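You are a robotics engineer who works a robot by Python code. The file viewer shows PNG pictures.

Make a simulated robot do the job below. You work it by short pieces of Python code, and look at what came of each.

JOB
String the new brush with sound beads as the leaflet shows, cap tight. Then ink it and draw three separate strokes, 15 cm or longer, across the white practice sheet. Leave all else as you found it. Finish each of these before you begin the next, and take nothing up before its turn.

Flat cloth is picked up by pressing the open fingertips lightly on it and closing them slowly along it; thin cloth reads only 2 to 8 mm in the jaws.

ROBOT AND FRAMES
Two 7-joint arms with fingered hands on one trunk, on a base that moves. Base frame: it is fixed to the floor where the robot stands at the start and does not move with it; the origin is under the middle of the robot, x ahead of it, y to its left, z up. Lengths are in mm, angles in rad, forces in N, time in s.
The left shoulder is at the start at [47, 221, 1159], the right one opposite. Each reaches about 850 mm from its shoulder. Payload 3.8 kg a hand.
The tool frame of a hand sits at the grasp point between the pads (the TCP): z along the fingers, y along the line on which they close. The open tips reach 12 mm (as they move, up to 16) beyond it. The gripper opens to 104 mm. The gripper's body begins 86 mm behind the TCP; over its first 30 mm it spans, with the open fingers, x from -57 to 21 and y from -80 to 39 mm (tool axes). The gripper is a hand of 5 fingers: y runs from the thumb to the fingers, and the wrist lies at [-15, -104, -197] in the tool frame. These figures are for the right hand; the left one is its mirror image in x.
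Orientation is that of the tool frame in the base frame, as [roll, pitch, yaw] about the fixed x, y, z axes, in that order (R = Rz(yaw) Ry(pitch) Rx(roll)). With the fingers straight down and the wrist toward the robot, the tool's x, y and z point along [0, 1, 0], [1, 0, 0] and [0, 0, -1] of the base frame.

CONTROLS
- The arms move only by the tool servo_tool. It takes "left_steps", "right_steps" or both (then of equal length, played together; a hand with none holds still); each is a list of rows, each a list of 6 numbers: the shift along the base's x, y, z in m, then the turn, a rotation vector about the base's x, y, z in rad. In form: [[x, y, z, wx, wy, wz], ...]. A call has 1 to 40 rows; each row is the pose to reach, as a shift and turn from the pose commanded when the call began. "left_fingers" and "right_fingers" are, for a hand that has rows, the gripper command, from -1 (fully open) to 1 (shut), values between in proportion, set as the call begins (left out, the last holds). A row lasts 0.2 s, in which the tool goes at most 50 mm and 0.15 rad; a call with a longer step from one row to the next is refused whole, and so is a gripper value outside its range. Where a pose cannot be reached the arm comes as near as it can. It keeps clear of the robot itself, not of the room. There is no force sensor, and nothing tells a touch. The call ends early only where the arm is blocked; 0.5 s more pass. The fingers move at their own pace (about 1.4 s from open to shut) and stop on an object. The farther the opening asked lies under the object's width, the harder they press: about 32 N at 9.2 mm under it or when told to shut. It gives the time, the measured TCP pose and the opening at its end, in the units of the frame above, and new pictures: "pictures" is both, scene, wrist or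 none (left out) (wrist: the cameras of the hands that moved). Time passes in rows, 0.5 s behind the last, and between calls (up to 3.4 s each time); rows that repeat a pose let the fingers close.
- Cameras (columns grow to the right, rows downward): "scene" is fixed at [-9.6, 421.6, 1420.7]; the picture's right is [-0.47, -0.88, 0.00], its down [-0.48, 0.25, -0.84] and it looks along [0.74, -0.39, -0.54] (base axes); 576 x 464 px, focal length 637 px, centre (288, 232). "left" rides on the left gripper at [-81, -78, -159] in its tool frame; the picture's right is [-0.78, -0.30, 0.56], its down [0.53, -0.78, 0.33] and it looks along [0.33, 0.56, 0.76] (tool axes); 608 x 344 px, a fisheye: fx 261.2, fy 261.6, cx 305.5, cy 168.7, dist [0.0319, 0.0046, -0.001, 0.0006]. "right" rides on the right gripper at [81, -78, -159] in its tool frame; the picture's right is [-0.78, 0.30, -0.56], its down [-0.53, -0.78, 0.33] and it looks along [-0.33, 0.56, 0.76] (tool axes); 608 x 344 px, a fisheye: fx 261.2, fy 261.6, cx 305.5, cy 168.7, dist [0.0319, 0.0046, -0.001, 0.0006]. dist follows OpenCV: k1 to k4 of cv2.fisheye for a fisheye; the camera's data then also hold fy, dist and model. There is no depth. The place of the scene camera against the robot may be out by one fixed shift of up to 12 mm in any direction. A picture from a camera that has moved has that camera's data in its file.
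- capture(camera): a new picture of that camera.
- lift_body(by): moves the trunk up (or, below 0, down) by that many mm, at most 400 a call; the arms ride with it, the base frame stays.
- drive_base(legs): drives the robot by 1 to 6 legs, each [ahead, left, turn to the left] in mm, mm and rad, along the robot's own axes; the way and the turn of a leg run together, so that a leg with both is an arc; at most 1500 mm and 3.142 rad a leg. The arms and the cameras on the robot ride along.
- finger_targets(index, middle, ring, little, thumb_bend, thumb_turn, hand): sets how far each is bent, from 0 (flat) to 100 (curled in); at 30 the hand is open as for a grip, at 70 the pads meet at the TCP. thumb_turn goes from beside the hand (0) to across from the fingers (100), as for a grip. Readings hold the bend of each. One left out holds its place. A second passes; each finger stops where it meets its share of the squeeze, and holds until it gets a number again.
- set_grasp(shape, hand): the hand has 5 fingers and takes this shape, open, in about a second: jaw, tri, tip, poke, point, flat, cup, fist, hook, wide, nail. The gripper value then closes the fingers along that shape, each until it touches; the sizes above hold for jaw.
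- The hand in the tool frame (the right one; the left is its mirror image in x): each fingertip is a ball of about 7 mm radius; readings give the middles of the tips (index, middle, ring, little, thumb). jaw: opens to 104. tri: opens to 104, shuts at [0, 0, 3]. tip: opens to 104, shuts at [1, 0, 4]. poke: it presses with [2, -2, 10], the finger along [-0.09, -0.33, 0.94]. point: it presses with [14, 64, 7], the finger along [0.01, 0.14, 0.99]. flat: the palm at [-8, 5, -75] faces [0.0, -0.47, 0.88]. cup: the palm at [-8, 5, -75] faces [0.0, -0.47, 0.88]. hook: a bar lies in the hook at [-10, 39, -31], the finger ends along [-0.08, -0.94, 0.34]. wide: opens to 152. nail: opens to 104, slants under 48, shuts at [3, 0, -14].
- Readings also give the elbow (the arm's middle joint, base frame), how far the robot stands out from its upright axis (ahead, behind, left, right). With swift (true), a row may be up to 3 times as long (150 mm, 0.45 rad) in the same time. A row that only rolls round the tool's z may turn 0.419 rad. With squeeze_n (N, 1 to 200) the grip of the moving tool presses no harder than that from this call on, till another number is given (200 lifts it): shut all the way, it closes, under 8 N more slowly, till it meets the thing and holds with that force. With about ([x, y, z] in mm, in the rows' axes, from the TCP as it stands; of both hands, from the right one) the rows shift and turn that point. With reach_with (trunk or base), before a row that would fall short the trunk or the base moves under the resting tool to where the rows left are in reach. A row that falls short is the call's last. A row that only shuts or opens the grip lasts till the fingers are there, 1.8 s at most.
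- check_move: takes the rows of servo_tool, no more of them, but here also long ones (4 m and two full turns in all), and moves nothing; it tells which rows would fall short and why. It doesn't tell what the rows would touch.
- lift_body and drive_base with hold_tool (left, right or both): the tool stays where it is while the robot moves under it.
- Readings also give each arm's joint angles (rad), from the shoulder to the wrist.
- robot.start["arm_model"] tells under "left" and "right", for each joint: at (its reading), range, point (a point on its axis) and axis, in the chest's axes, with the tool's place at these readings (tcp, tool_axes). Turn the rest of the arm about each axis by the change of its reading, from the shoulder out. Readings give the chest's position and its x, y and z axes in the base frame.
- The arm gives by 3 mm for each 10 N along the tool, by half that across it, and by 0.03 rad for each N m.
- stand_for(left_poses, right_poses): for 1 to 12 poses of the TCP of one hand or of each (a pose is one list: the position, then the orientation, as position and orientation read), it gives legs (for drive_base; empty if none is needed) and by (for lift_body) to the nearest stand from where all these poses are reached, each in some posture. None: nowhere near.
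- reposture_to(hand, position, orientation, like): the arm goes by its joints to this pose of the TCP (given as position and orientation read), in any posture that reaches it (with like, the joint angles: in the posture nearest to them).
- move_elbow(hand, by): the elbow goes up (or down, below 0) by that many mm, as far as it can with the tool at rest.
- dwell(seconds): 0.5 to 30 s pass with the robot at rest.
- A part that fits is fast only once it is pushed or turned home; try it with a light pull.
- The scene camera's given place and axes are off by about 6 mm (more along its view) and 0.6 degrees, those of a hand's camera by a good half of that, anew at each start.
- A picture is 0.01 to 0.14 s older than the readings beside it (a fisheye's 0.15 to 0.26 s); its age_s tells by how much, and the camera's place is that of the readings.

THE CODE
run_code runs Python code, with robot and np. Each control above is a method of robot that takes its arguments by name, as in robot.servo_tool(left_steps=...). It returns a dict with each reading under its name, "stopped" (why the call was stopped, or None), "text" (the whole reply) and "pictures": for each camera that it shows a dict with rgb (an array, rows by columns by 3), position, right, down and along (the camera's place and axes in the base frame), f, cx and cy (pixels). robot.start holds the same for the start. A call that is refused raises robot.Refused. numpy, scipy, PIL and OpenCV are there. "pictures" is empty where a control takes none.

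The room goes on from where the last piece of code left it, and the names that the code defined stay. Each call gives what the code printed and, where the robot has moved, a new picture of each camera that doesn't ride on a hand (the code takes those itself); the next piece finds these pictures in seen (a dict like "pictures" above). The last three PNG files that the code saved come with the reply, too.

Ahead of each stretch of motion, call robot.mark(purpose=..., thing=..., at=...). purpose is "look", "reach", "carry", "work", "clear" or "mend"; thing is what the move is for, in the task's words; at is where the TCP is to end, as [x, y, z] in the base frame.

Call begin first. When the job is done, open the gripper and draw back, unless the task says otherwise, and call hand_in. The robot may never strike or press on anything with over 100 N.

Request:
begin()

```text
The code runs in /workdir/runs/start0.
clock: 0.0
left_position: [451.1, 391.0, 1050.9]
left_orientation: [-3.141, 0.0, 1.571]
left_opening: 103.7
left_shape: jaw
left_bend: [30.0, 30.0, 30.0, 30.0, 30.0, 97.0]
left_fingertips: [[-6.3, 57.6, 3.3], [11.5, 58.9, 4.3], [28.6, 60.0, -0.3], [42.7, 57.4, -18.9], [0.0, -58.2, 2.2]]
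left_joint angles: [0.466, 0.887, 0.323, 2.096, 0.967, -1.829, 0.223]
left_elbow: [132.2, 454.7, 1000.8]
right_position: [486.8, -105.3, 990.7]
right_orientation: [-3.141, -0.001, 1.572]
right_opening: 103.7
right_shape: jaw
right_bend: [30.0, 30.0, 30.0, 30.0, 30.0, 97.0]
right_fingertips: [[5.9, 58.6, 3.7], [-11.3, 59.1, 4.1], [-27.9, 58.6, 0.1], [-43.3, 57.5, -19.0], [-0.4, -58.9, 2.6]]
right_joint angles: [0.698, 0.136, -0.384, 2.135, 0.108, -2.009, 0.442]
right_elbow: [226.8, -248.1, 930.0]
trunk travel left (down, up): [-236.0, 220.0]
robot x, y, heading: [1.0, -4.0, -0.001]
stands out: [564.0, 316.0, 527.0, 313.0]
chest position: [7.9, 0.8, 1164.0]
chest axes: [[0.9918, 0.0, -0.1279], [0.0, 1.0, -0.0001], [0.1279, 0.0001, 0.9918]]
at 0 s; pictures: scene
```

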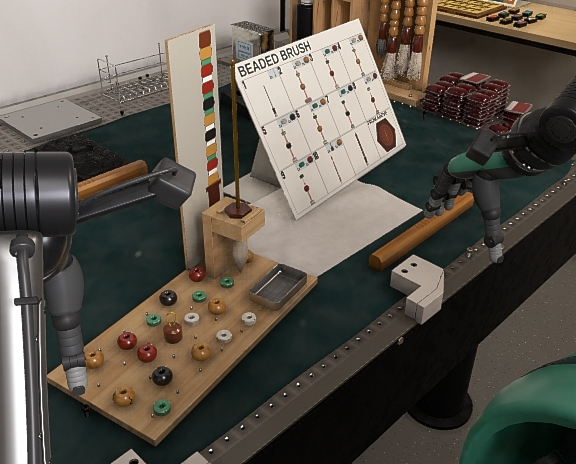

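```python
from PIL import Image
import cv2, json
print(robot.start.keys())
print(robot.start['arm_model'])
P={}
for c in ['scene','left','right']:
    r=robot.capture(camera=c)
    p=r['pictures'][c]; P[c]=p
    print(c,{k:v for k,v in p.items() if k!='rgb'})
    im=Image.fromarray(p['rgb']); im=im.resize((im.width*2,im.height*2),Image.LANCZOS); im.save(f'{c}0.png')
print(r['text'])
```

```text
dict_keys(['stopped', 'text', 'clock', 'left_position', 'left_orientation', 'left_opening', 'left_shape', 'left_bend', 'left_fingertips', 'left_joint angles', 'left_elbow', 'right_position', 'right_orientation', 'right_opening', 'right_shape', 'right_bend', 'right_fingertips', 'right_joint angles', 'right_elbow', 'trunk travel left (down, up)', 'robot x, y, heading', 'stands out', 'chest position', 'chest axes', 'pictures', 'arm_model'])
{'left': {'at': [0.46583, 0.88575, 0.32236, 2.09562, 0.96726, -1.82928, 0.22375], 'range': [[-1.15192, 2.96706], [-0.40143, 2.56563], [-2.56563, 2.56563], [0.03491, 2.51327], [-2.86234, 2.86234], [-2.00713, 2.00713], [-3.00197, 3.00197]], 'point': [[39.7, 152.0, 0.2], [39.7, 221.0, 0.3], [64.6, 288.8, -49.3], [144.5, 453.1, -145.7], [214.7, 453.4, -62.2], [325.2, 405.5, 125.5], [363.7, 405.5, 86.1]], 'axis': [[0.0, -1.0, -0.0001], [0.8934, 0.0, 0.4493], [-0.2843, -0.7745, 0.5651], [0.6131, -0.6, -0.5139], [-0.4955, 0.2146, -0.8417], [-0.1586, -0.9751, -0.1552], [-0.699, -0.0001, 0.7151]], 'slides': [False, False, False, False, False, False, False], 'tcp': [454.0, 390.5, -56.8], 'tool_axes': [[-0.0001, 1.0, 0.0001], [0.9918, 0.0001, 0.1279], [0.1279, 0.0001, -0.9918]]}, 'right': {'at': [0.69743, 0.13648, -0.38397, 2.13436, 0.10751, -2.00975, 0.44104], 'range': [[-1.15192, 2.96706], [-0.40143, 2.56563], [-2.56563, 2.56563], [0.03491, 2.51327], [-2.86234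, 2.86234], [-2.00713, 2.00713], [-3.00197, 3.00197]], 'point': [[39.7, -152.2, 0.2], [39.7, -221.2, 0.2], [95.5, -233.1, -66.3], [247.5, -249.9, -205.1], [305.5, -206.9, -123.3], [369.8, -120.8, 72.1], [408.2, -120.8, 32.8]], 'axis': [[0.0, -1.0, -0.0001], [-0.7664, 0.0001, -0.6424], [0.6364, -0.1359, -0.7593], [0.206, -0.9186, 0.3372], [0.2884, 0.3862, 0.8762], [0.3053, -0.9044, 0.2982], [0.699, 0.0001, -0.7151]], 'slides': [False, False, False, False, False, False, False], 'tcp': [498.6, -105.7, -110.2], 'tool_axes': [[0.0, 1.0, 0.0002], [0.9918, 0.0, 0.1279], [0.1279, 0.0002, -0.9918]]}}
scene {'position': array([  -9.6,  421.6, 1420.7]), 'right': array([-0.4674, -0.8841,  0.    ]), 'down': array([-0.4777,  0.2525, -0.8415]), 'along': array([ 0.7439, -0.3933, -0.5403]), 'f': 637.4, 'cx': 288.0, 'cy': 232.0, 'age_s': 0.039}
left {'position': array([ 373.1,  310.1, 1206.3]), 'right': array([-0.2961, -0.7761, -0.5568]), 'down': array([-0.7765,  0.535 , -0.3328]), 'along': array([ 0.5562,  0.3338, -0.7611]), 'f': 261.2, 'cx': 305.5, 'cy': 168.7, 'fy': 261.6, 'dist': array([ 0.0319,  0.0046, -0.001 ,  0.0006]), 'model': 'fisheye', 'age_s': 0.239}
right {'position': array([ 409.6,  -23.7, 1149.3]), 'right': array([ 0.2961, -0.7752,  0.558 ]), 'down': array([-0.7768, -0.5353, -0.3315]), 'along': array([ 0.5557, -0.3353, -0.7608]), 'f': 261.2, 'cx': 305.5, 'cy': 168.7, 'fy': 261.6, 'dist': array([ 0.0319,  0.0046, -0.001 ,  0.0006]), 'model': 'fisheye', 'age_s': 0.233}
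taken
at 0 s; pictures: scene0.png, left0.png, right0.png
```

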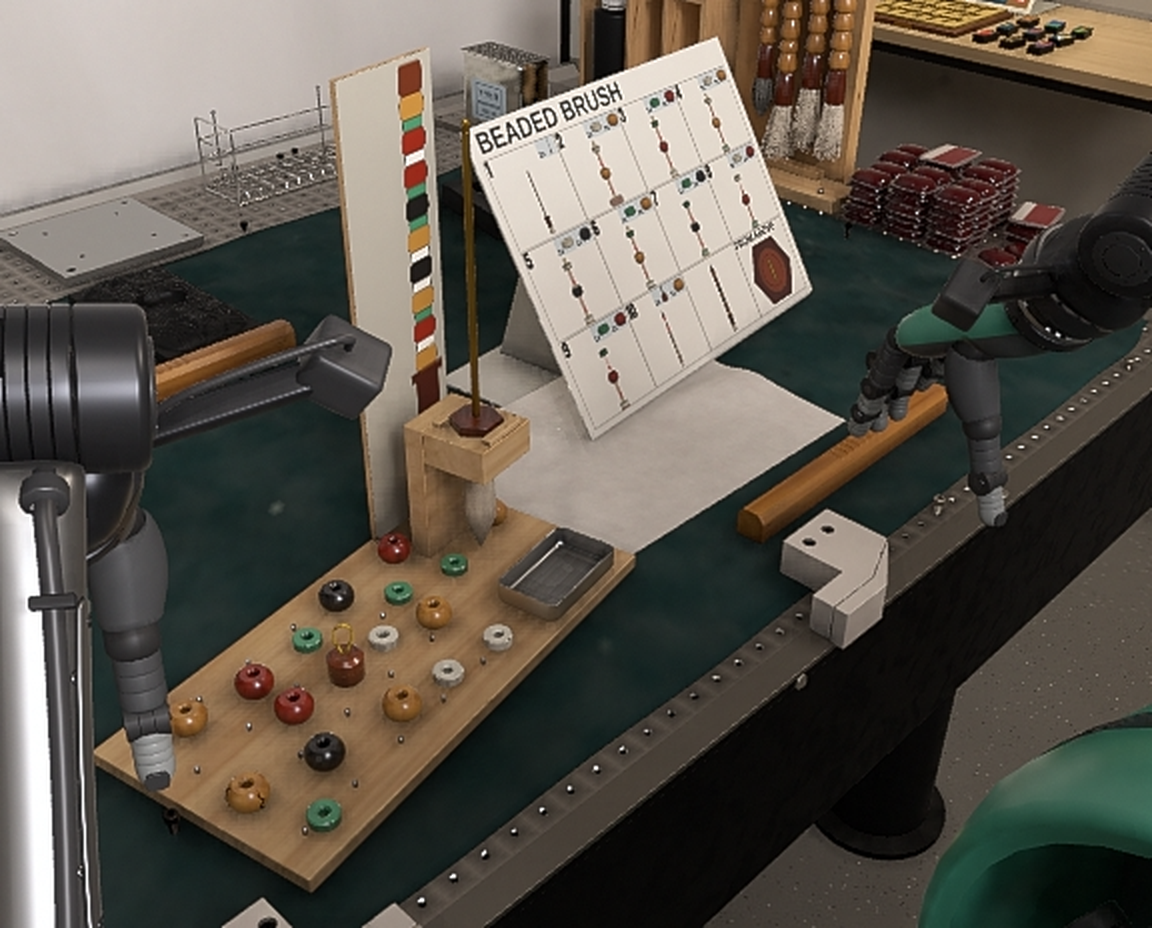

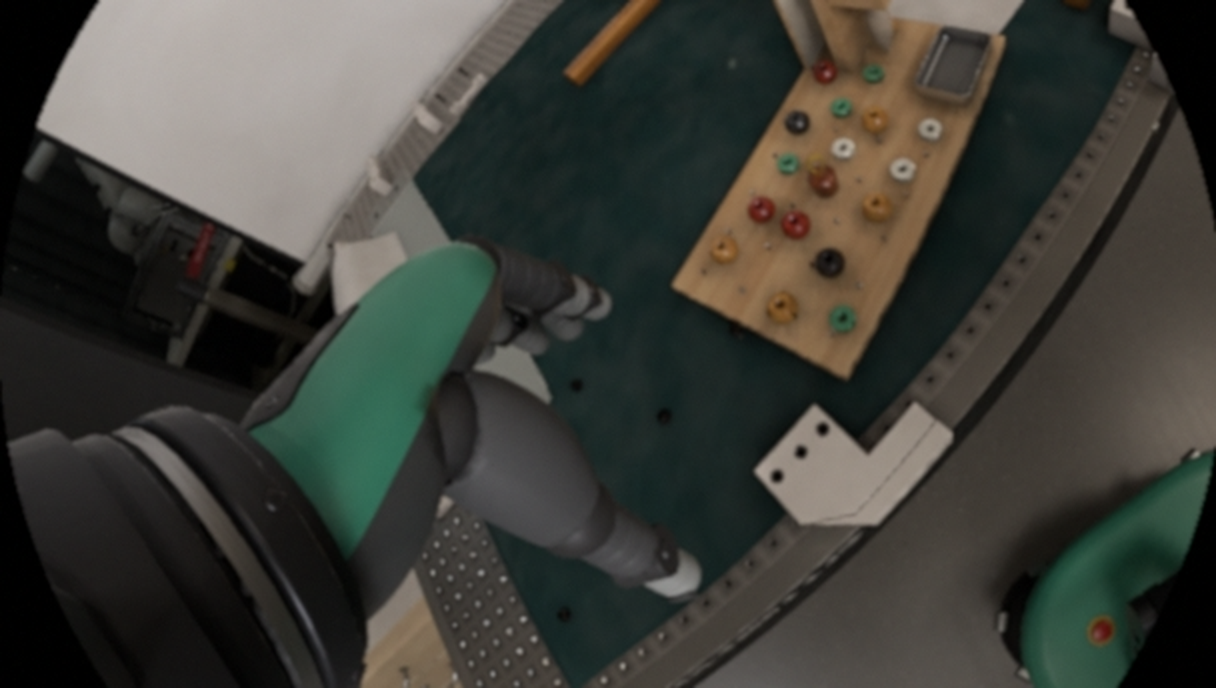

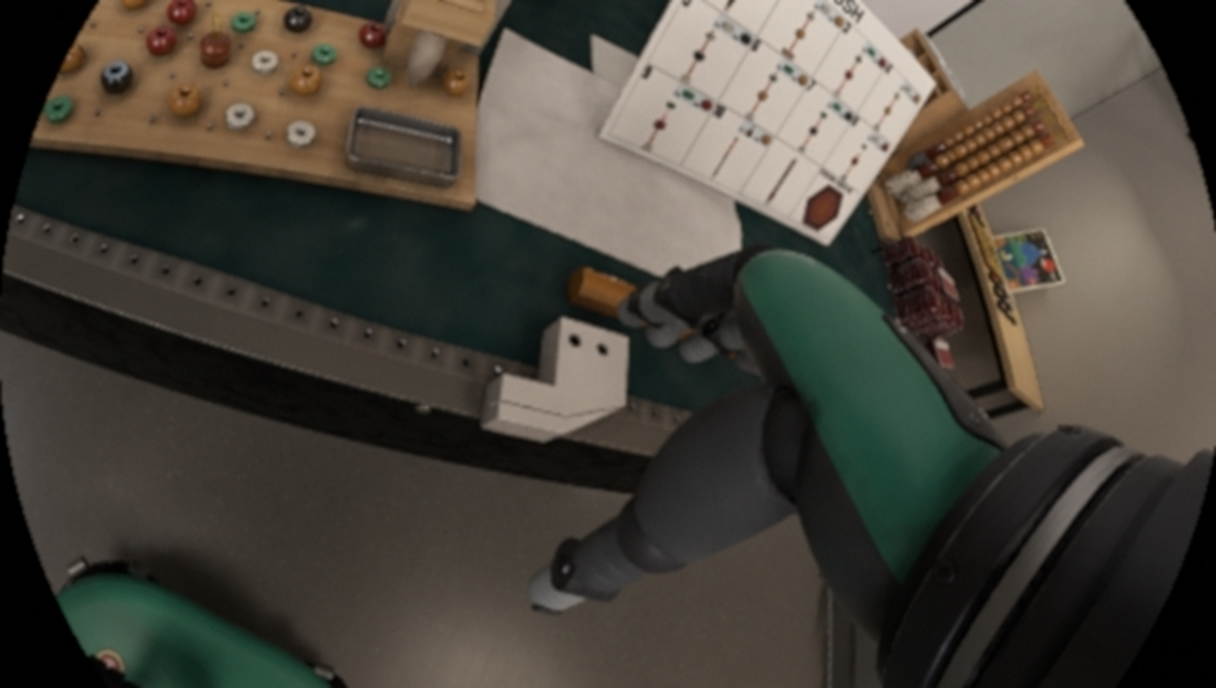

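```python
def avg(c,n=8):
    a=[]
    for i in range(n):
        p=robot.capture(camera=c)['pictures'][c]; a.append(p['rgb'].astype(float))
    p=dict(p); p['rgb']=np.clip(np.mean(a,0),0,255).astype(np.uint8); return p
def crop(p,x0,y0,x1,y1,s,name,grid=False):
    im=Image.fromarray(p['rgb'][y0:y1,x0:x1]).resize((int((x1-x0)*s),int((y1-y0)*s)),Image.BICUBIC)
    if grid:
        from PIL import ImageDraw
        d=ImageDraw.Draw(im)
        for x in range((x0+9)//10*10,x1,10):
            d.line([((x-x0+.5)*s,0),((x-x0+.5)*s,6)],fill=(255,255,0)); 
            if x%20==0: d.text(((x-x0+.5)*s+2,6),str(x),fill=(255,255,0))
        for y in range((y0+9)//10*10,y1,10):
            d.line([(0,(y-y0+.5)*s),(6,(y-y0+.5)*s)],fill=(255,255,0))
            if y%20==0: d.text((8,(y-y0+.5)*s-4),str(y),fill=(255,255,0))
    im.save(name); return im
S0=avg('scene'); L0=avg('left'); R0=avg('right')
print(robot.capture(camera='scene')['text'])
crop(S0,225,10,415,230,6,'a.png')
crop(S0,155,15,275,285,5,'b.png',True)
crop(S0,40,245,325,450,5,'c.png',True)
```

```text
taken
at 0 s; pictures: a.png, b.png, c.png
```

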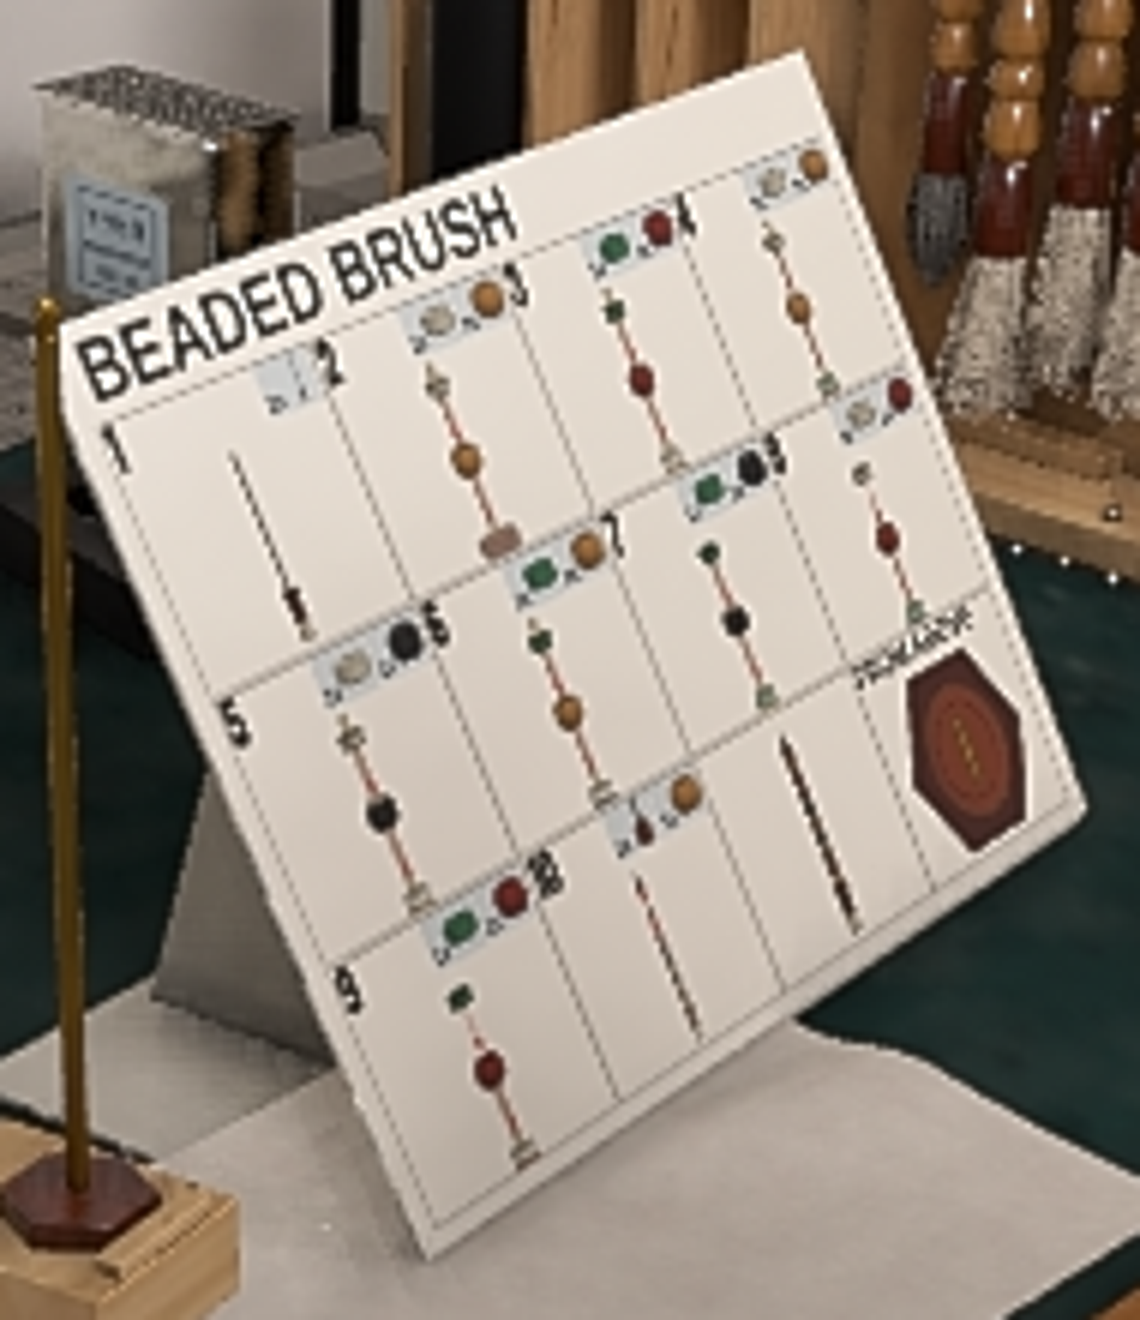

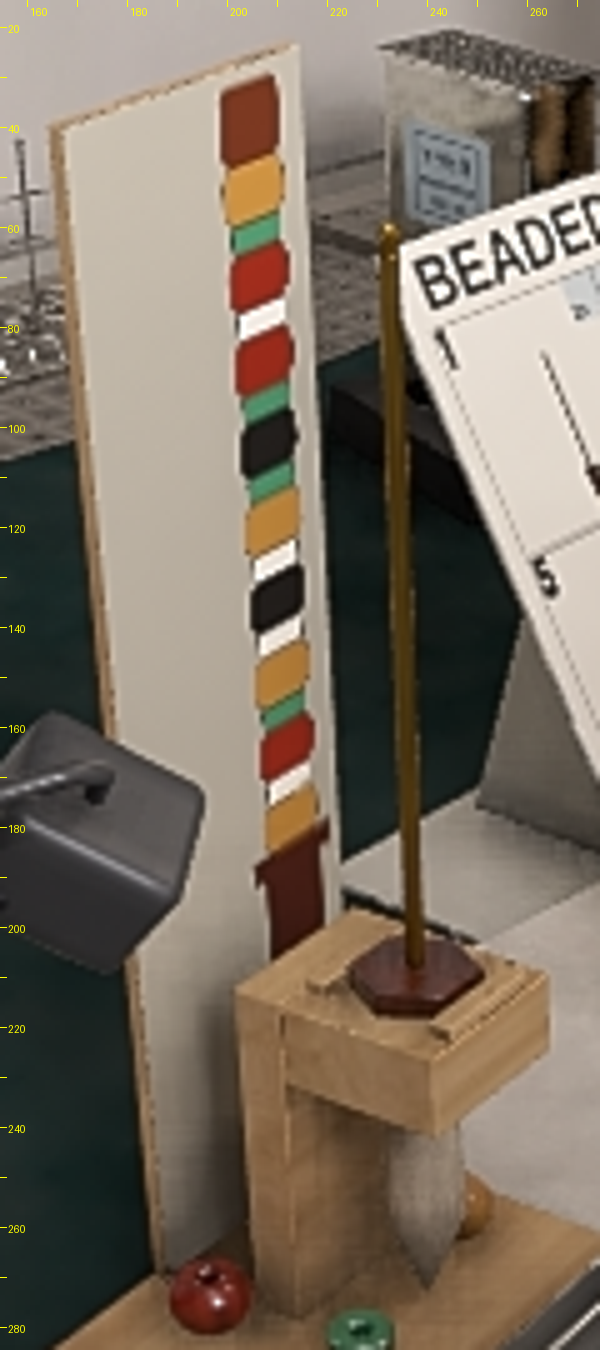

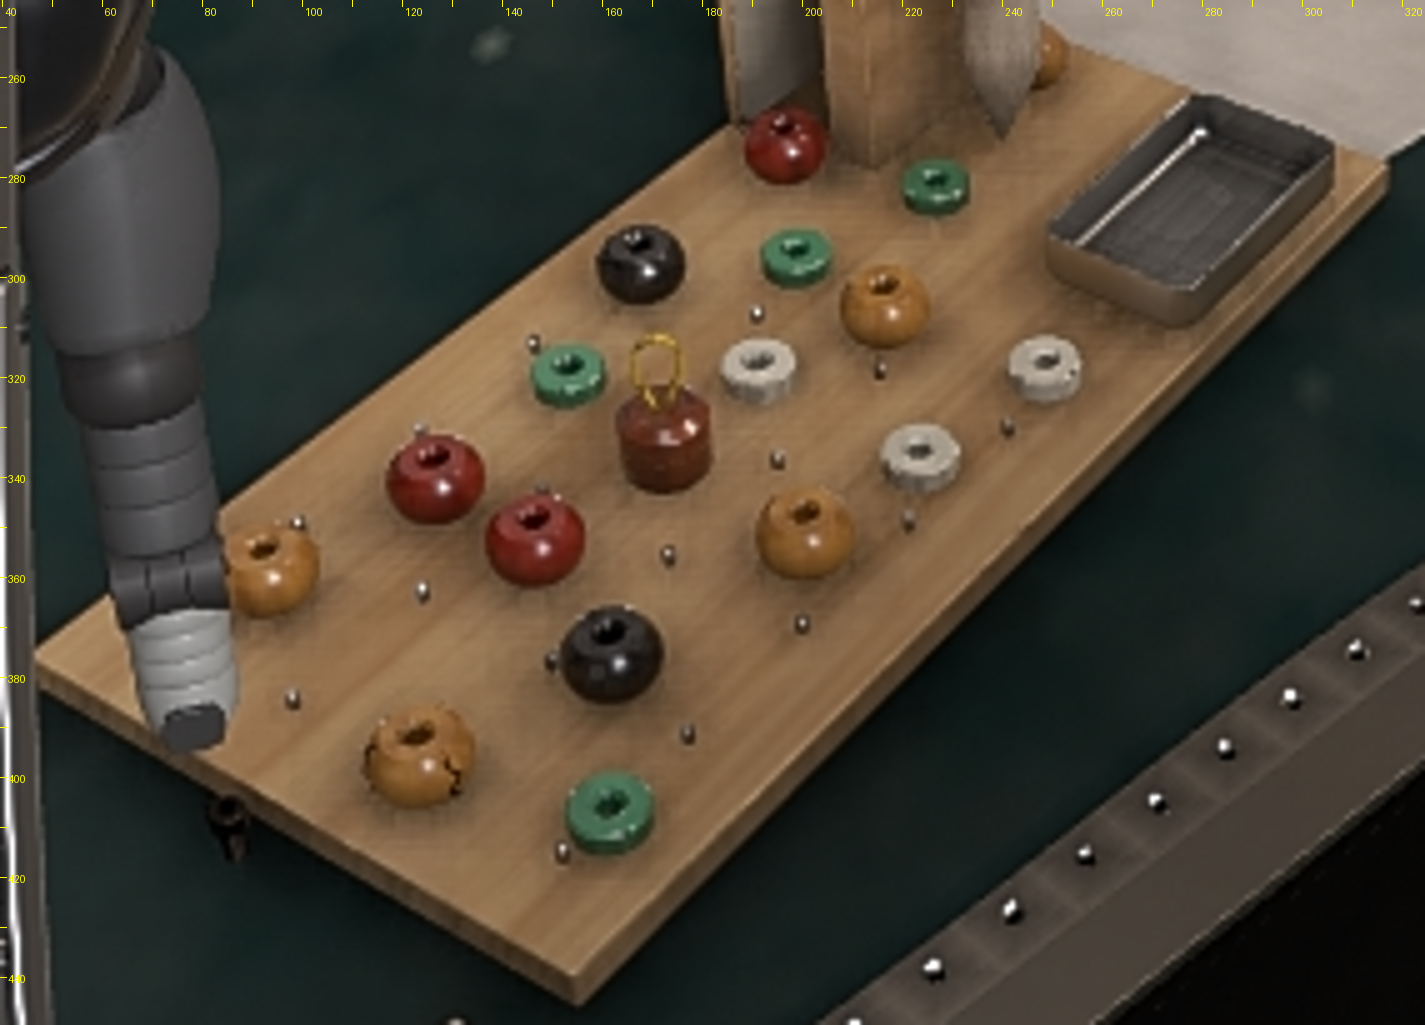

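```python
def ray(p,u,v):
    x=(u-p['cx'])/p['f']; y=(v-p['cy'])/p.get('fy',p['f'])
    if p.get('model')=='fisheye':
        td=np.hypot(x,y); k=p['dist']; t=td
        for i in range(20):
            t=t-(t*(1+k[0]*t**2+k[1]*t**4+k[2]*t**6+k[3]*t**8)-td)/(1+3*k[0]*t**2+5*k[1]*t**4+7*k[2]*t**6+9*k[3]*t**8)
        s=np.sin(t)/max(td,1e-9); d=np.array([x*s,y*s,np.cos(t)])
    else: d=np.array([x,y,1.])
    d=d[0]*p['right']+d[1]*p['down']+d[2]*p['along']; return d/np.linalg.norm(d)
def proj(p,X):
    X=np.asarray(X,float); d=X-p['position']; x=d@p['right']; y=d@p['down']; z=d@p['along']
    if p.get('model')=='fisheye':
        r=np.hypot(x,y); t=np.arctan2(r,z); k=p['dist']; td=t*(1+k[0]*t**2+k[1]*t**4+k[2]*t**6+k[3]*t**8)
        s=td/np.maximum(r,1e-9); return np.stack([p['cx']+p['f']*x*s,p['cy']+p['fy']*y*s],-1)
    return np.stack([p['cx']+p['f']*x/z,p['cy']+p['f']*y/z],-1)
def tri(obs):
    A=np.zeros((3,3)); b=np.zeros(3)
    for p,u,v in obs:
        d=ray(p,u,v); M=np.eye(3)-np.outer(d,d); A+=M; b+=M@p['position']
    X=np.linalg.solve(A,b)
    return X,[np.round(proj(p,X)-[u,v],1) for p,u,v in obs]
def onz(p,u,v,z):
    d=ray(p,u,v); return p['position']+d*(z-p['position'][2])/d[2]
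crop(L0,320,0,520,200,6,'a.png',True)
crop(R0,0,0,270,115,5,'b.png',True)
crop(R0,230,0,490,170,5,'c.png',True)
```

```text
at 0 s; pictures: a.png, b.png, c.png
```

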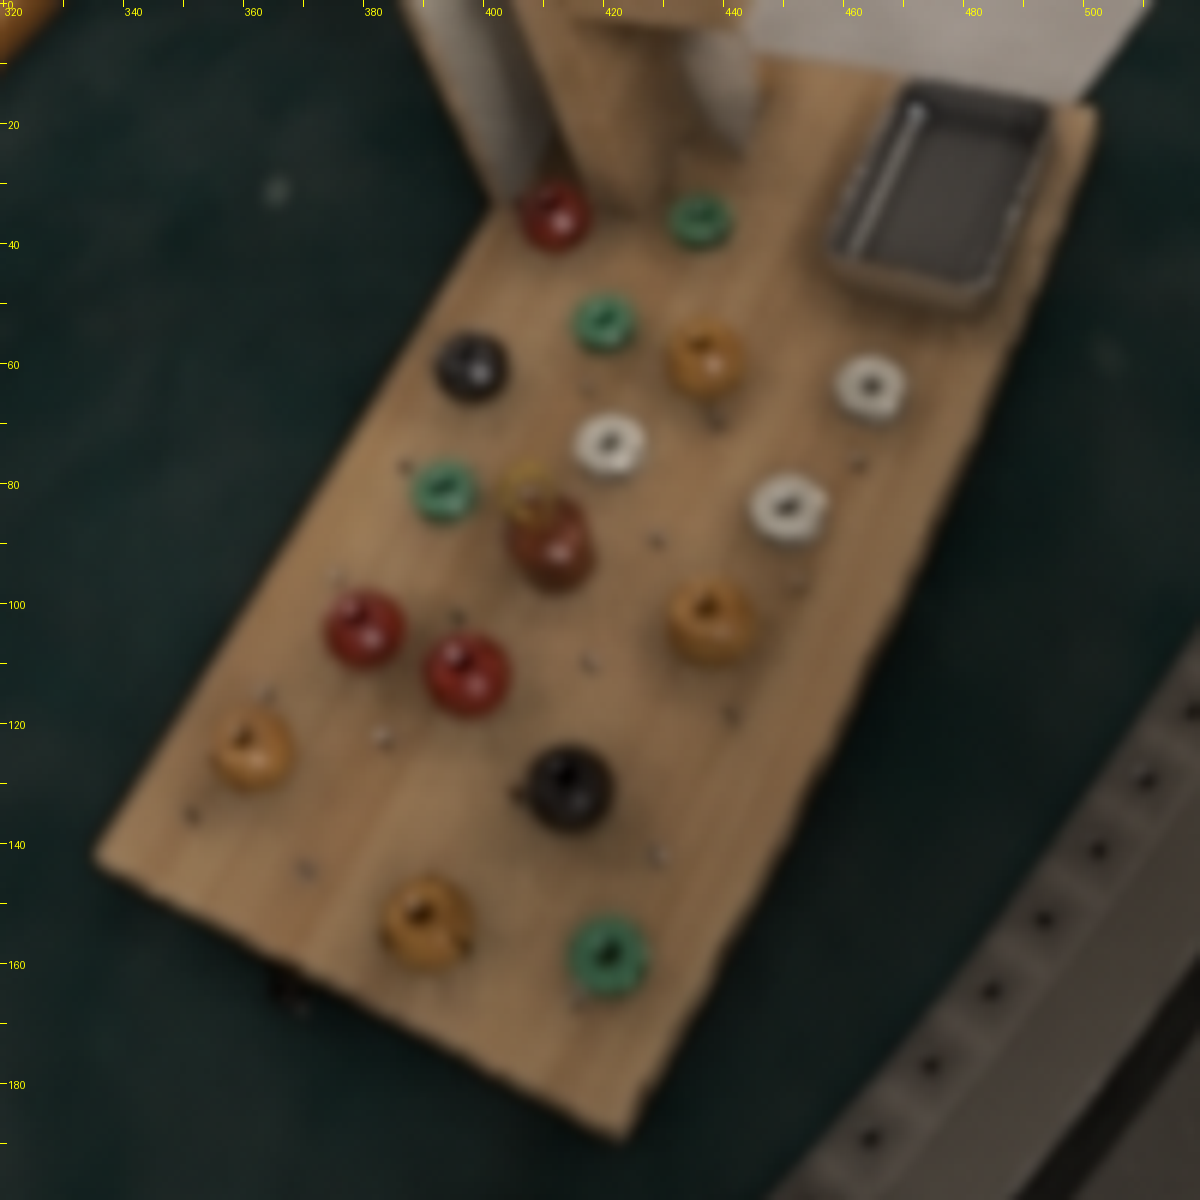

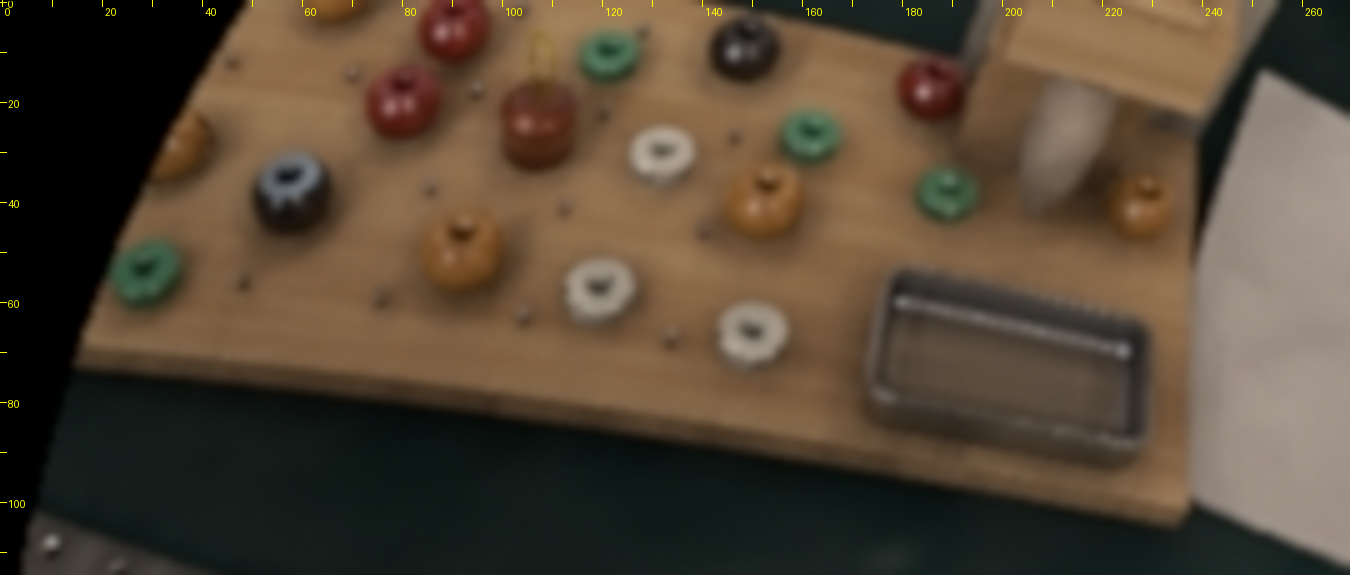

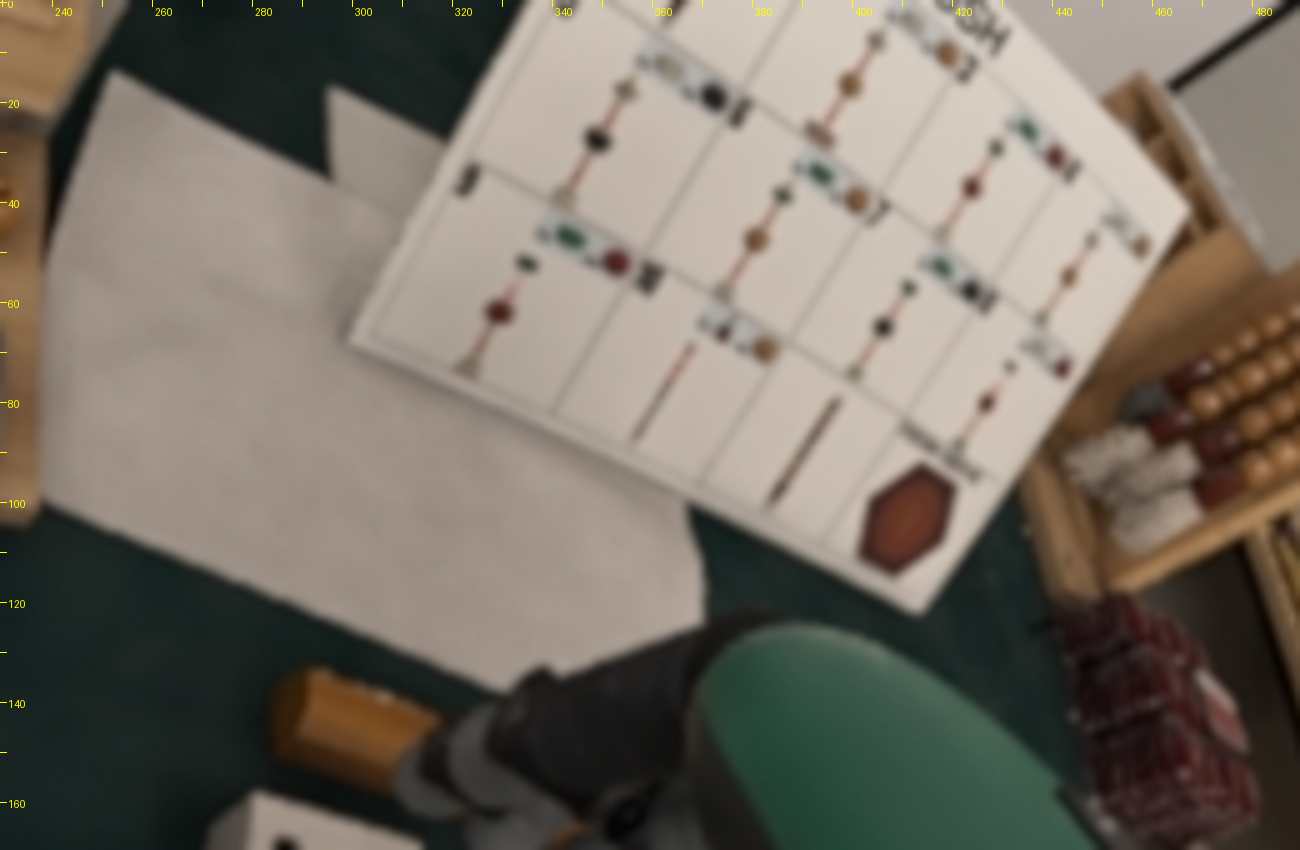

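```python
np.set_printoptions(precision=1,suppress=True,linewidth=150)
def cS(x,y): return (S0,40+x/5-.5,245+y/5-.5)
def cL(x,y): return (L0,320+x/6-.5,y/6-.5)
def cR(x,y): return (R0,x/5-.5,y/5-.5)
B={
'o1':[cS(270,570),cL(252,749)],
'oX':[cS(419,757),cL(428,921)],
'o2':[cS(805,534),cL(711,621),cR(463,254)],
'o3':[cS(885,306),cL(706,359),cR(765,202)],
'o4':[cS(1033,57),cR(1141,206)],
'r1':[cS(436,479),cL(365,629),cR(454,28)],
'r2':[cS(536,541),cL(468,674),cR(404,101)],
'r3':[cS(785,146),cL(556,216),cR(932,88)],
'k1':[cS(612,655),cL(571,788),cR(292,193)],
'k2':[cS(641,264),cL(473,368),cR(745,49)],
'g1':[cS(610,813),cL(608,957),cR(146,274)],
'g2':[cS(569,376),cL(445,491),cR(609,55)],
'g3':[cS(796,258),cL(604,323),cR(811,136)],
'g4':[cS(936,187),cL(700,221),cR(946,194)],
'w1':[cS(759,370),cL(610,446),cR(662,155)],
'w2':[cS(920,457),cL(789,509),cR(600,290)],
'w3':[cS(1045,369),cL(871,388),cR(753,334)],
'cap':[cS(664,441),cL(551,545),cR(539,125)],
'c_nl':[cS(577,973),cL(622,1135)],
'c_fl':[cS(36,655),cL(96,853)],
'c_nr':[cS(1388,163),cL(1097,108),cR(1184,510)],
'tip':[cS(1004,138),cL(738,155),cR(1033,213)],
}
for k,o in B.items():
    X,e=tri(o); print(k,X,e)
def cR2(x,y): return (R0,230+x/5-.5,y/5-.5)
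def cS2(x,y): return (S0,225+x/6-.5,10+y/6-.5)
for k,o in {'leaf_bl':[cS2(428,1258),cR2(350,340)],'leaf_br':[cS2(1086,810),cR2(921,613)],'leaf_tr':[cS2(803,50),cR2(1189,210)],'sheet_n':[cS2(797,1020),cR2(688,505)],'tri':[cS2(153,998),cR2(328,88)]}.items():
    X,e=tri(o); print(k,X,e)
```

```text
o1 [696.7 351.1 785.2] [array([4.1, 1.2]), array([-2.9, -0. ])]
oX [599.5 333.2 795.4] [array([5.3, 0.4]), array([-3.7,  0.5])]
o2 [610.1 219.4 818.9] [array([ 5.8, -1.9]), array([-3.3,  3.6]), array([ 0.9, -1.3])]
o3 [689.4 162.6 819.4] [array([ 5.7, -1.9]), array([-3.4,  2.9]), array([ 0.1, -0.7])]
o4 [804.1  71.4 806. ] [array([-0. , -0.1]), array([-0.1,  0.1])]
r1 [678.  302.2 819. ] [array([ 5.6, -1.8]), array([-3.3,  3.3]), array([ 1.1, -0.5])]
r2 [641.7 285.2 819.4] [array([ 5.5, -2.2]), array([-3.3,  3.6]), array([ 1. , -0.5])]
r3 [778.4 159.5 819.8] [array([ 5.6, -2.1]), array([-3.2,  2.9]), array([ 0.1, -0.5])]
k1 [591.  280.7 819.7] [array([ 5.7, -2.2]), array([-3.5,  3.6]), array([ 1. , -0.6])]
k2 [742.8 220.1 819. ] [array([ 5.6, -1.8]), array([-3.3,  2.9]), array([ 0.4, -0.3])]
g1 [544.3 297.8 814.9] [array([ 5.7, -2.1]), array([-3.3,  3.8]), array([ 1.4, -1.1])]
g2 [708.8 254.5 814.8] [array([ 5.5, -2.1]), array([-3.3,  3.2]), array([ 0.7, -0.3])]
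g3 [729.9 175.5 814.3] [array([ 5.5, -2. ]), array([-3.2,  3. ]), array([ 0.2, -0.5])]
g4 [742.5 123.7 814.9] [array([ 5.3, -2.1]), array([-2.9,  2.9]), array([ 0. , -0.7])]
w1 [685.3 204.7 815.1] [array([ 5.5, -2.2]), array([-3.2,  3.2]), array([ 0.5, -0.6])]
w2 [628.6 178.  815.5] [array([ 5.6, -2.4]), array([-3.3,  3.4]), array([ 0.4, -0.8])]
w3 [647.2 130.6 815.3] [array([ 5.5, -2.5]), array([-3.1,  3.3]), array([ 0.1, -0.9])]
cap [662.9 241.2 820.4] [array([ 5.5, -2.2]), array([-3.4,  3.3]), array([ 0.7, -0.5])]
c_nl [509.8 318.5 801.6] [array([ 6.2, -0.5]), array([-4.4,  1.1])]
c_fl [707.  416.9 773.4] [array([3. , 1.5]), array([-2.1, -0.4])]
c_nr [689.8 -11.8 812.3] [array([ 6.1, -2.3]), array([-2.8,  2.7]), array([-0.8, -1.7])]
tip [755.3  95.  817.4] [array([ 4.9, -2.8]), array([-2.7,  2.9]), array([-0.3, -0.2])]
leaf_bl [910.2 -81.6 777.6] [array([-0.1, -0.3]), array([-0.1,  0.2])]
leaf_br [1212.1 -577.1  709.1] [array([ 0.4, -2.1]), array([-1.3,  0.5])]
leaf_tr [1202.2 -402.9 1059.1] [array([ 2.5, -2.4]), array([-2.3, -0.6])]
sheet_n [1041.4 -310.3  745.8] [array([-0.1, -0.4]), array([-0.2,  0.2])]
tri [936.7  -1.6 869.8] [array([0.8, 4.2]), array([ 2.4, -2.6])]
at 0 s; pictures: none, as the robot has not moved
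```

```python
def gam(p,g=0.6):
    q=dict(p); q['rgb']=(255*(p['rgb']/255.)**g).astype(np.uint8); return q
crop(gam(S0),0,0,290,232,5,'a.png',True)
crop(gam(S0),286,0,576,232,5,'b.png',True)
crop(gam(S0),200,170,470,340,5,'c.png',True)
```

```text
at 0 s; pictures: a.png, b.png, c.png
```

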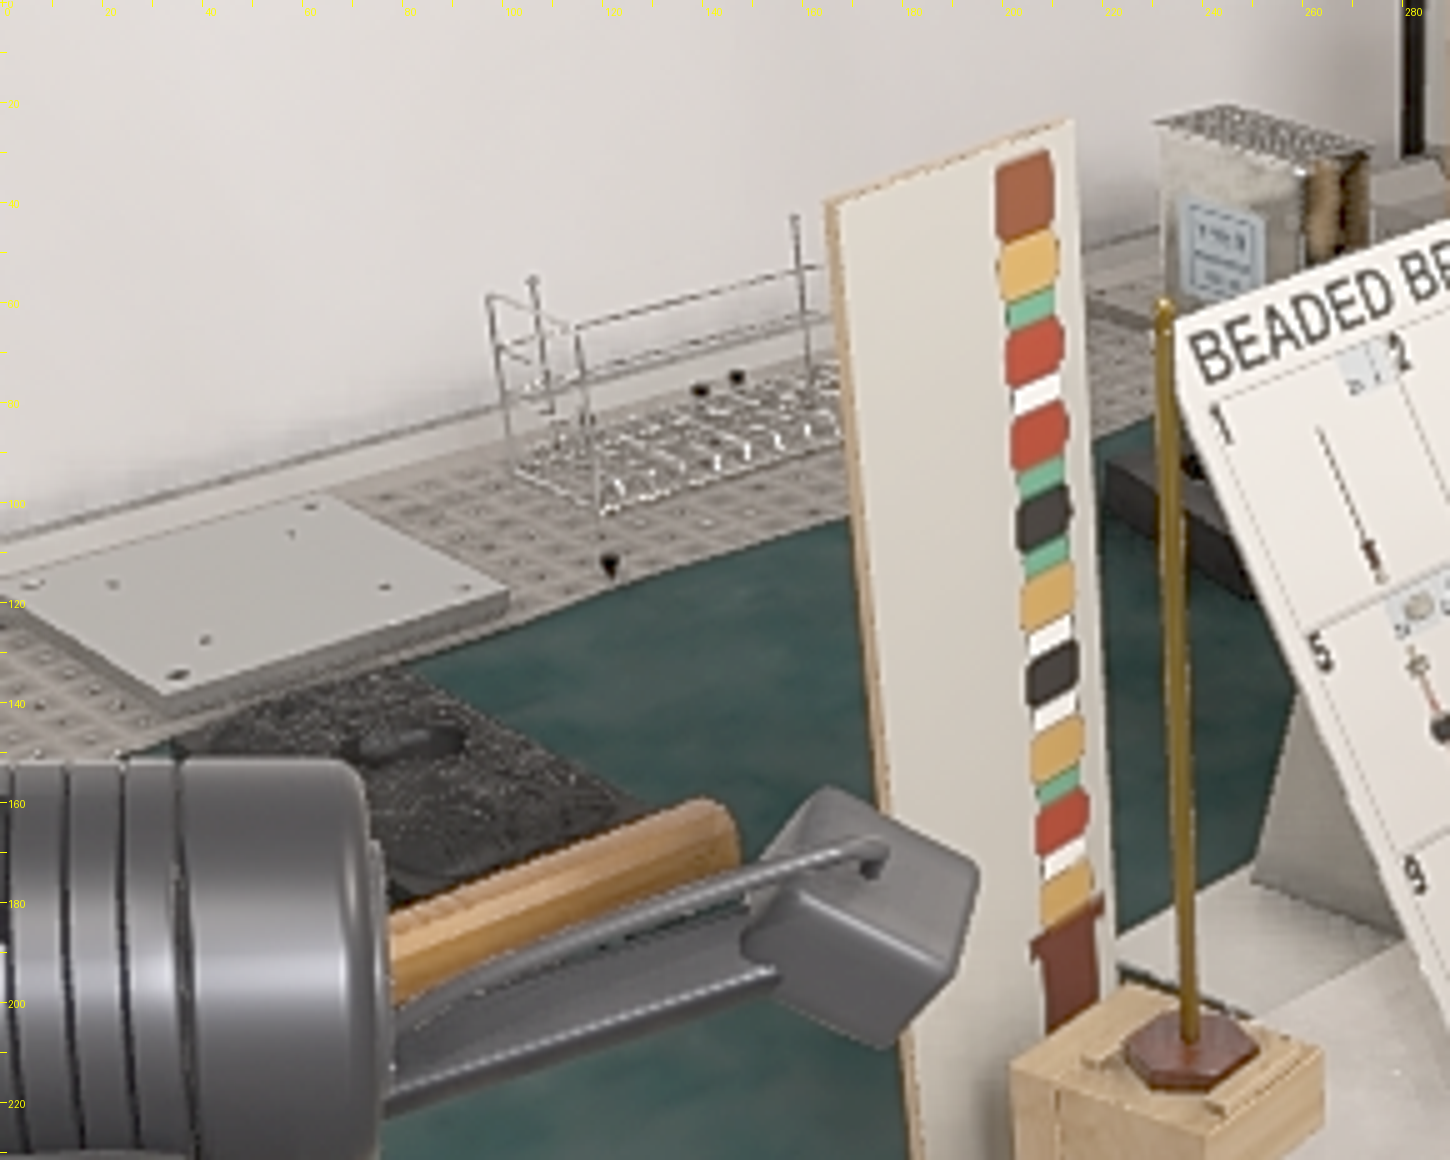

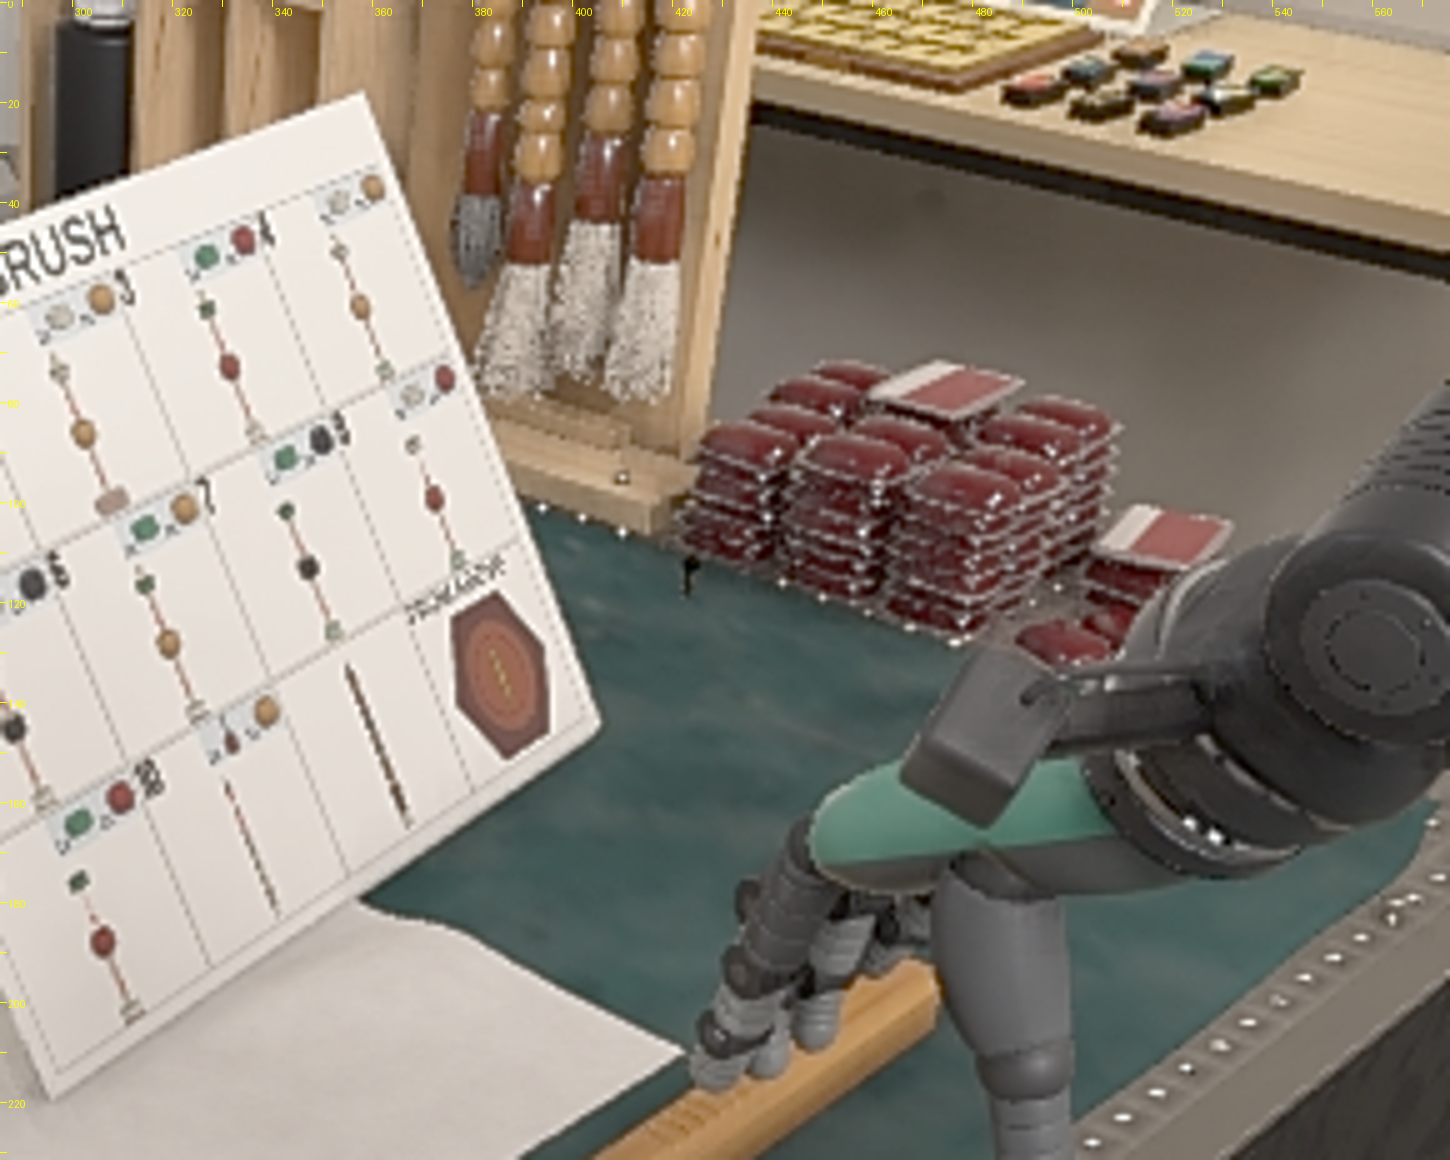

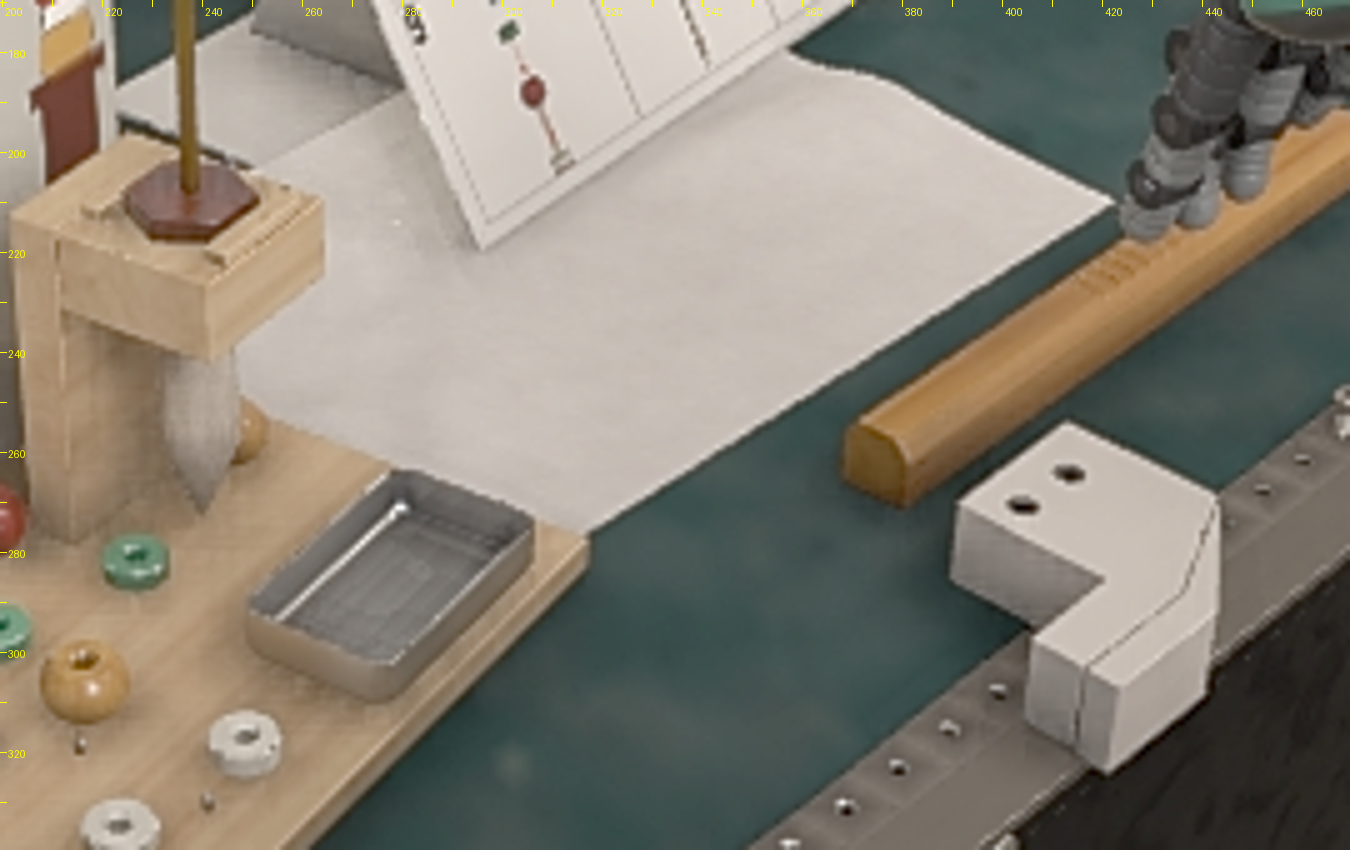

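```python
from scipy.spatial.transform import Rotation as Rot
from scipy.optimize import least_squares
def Rm(o): return Rot.from_euler('xyz',o).as_matrix()
st=robot.start
for h in ['left','right']:
    R=Rm(st[h+'_orientation']); T=np.array(st[h+'_position'])
    tips=np.array(st[h+'_fingertips'])@R.T+T
    print(h,tips, proj(S0,tips), proj(L0 if h=='left' else R0,tips),sep='\n')
crop(gam(S0),410,170,520,275,10,'a.png',True)
crop(gam(S0),40,330,110,410,10,'b.png',True)
crop(gam(R0),250,120,400,320,6,'c.png',True)
```

```text
left
[[ 508.7  384.7 1047.6]
 [ 510.   402.5 1046.6]
 [ 511.1  419.6 1051.2]
 [ 508.5  433.7 1069.8]
 [ 392.9  391.  1048.7]]
[[ 65.9 292.5]
 [ 46.4 298.1]
 [ 26.  298.9]
 [  5.4 288.9]
 [ 87.7 372.6]]
[[294.1 153.9]
 [278.9 164.5]
 [261.3 172.1]
 [236.  176.2]
 [334.8 292.3]]
right
[[ 545.4  -99.3  987. ]
 [ 545.9 -116.5  986.6]
 [ 545.4 -133.1  990.5]
 [ 544.4 -148.5 1009.6]
 [ 427.9 -105.8  988.1]]
[[438.5 208.3]
 [448.3 205.4]
 [458.5 200.1]
 [470.  185.5]
 [505.6 250.2]]
[[315.1 155.7]
 [329.8 166.2]
 [346.1 175. ]
 [372.9 178.4]
 [274.  294.3]]
at 0 s; pictures: a.png, b.png, c.png
```

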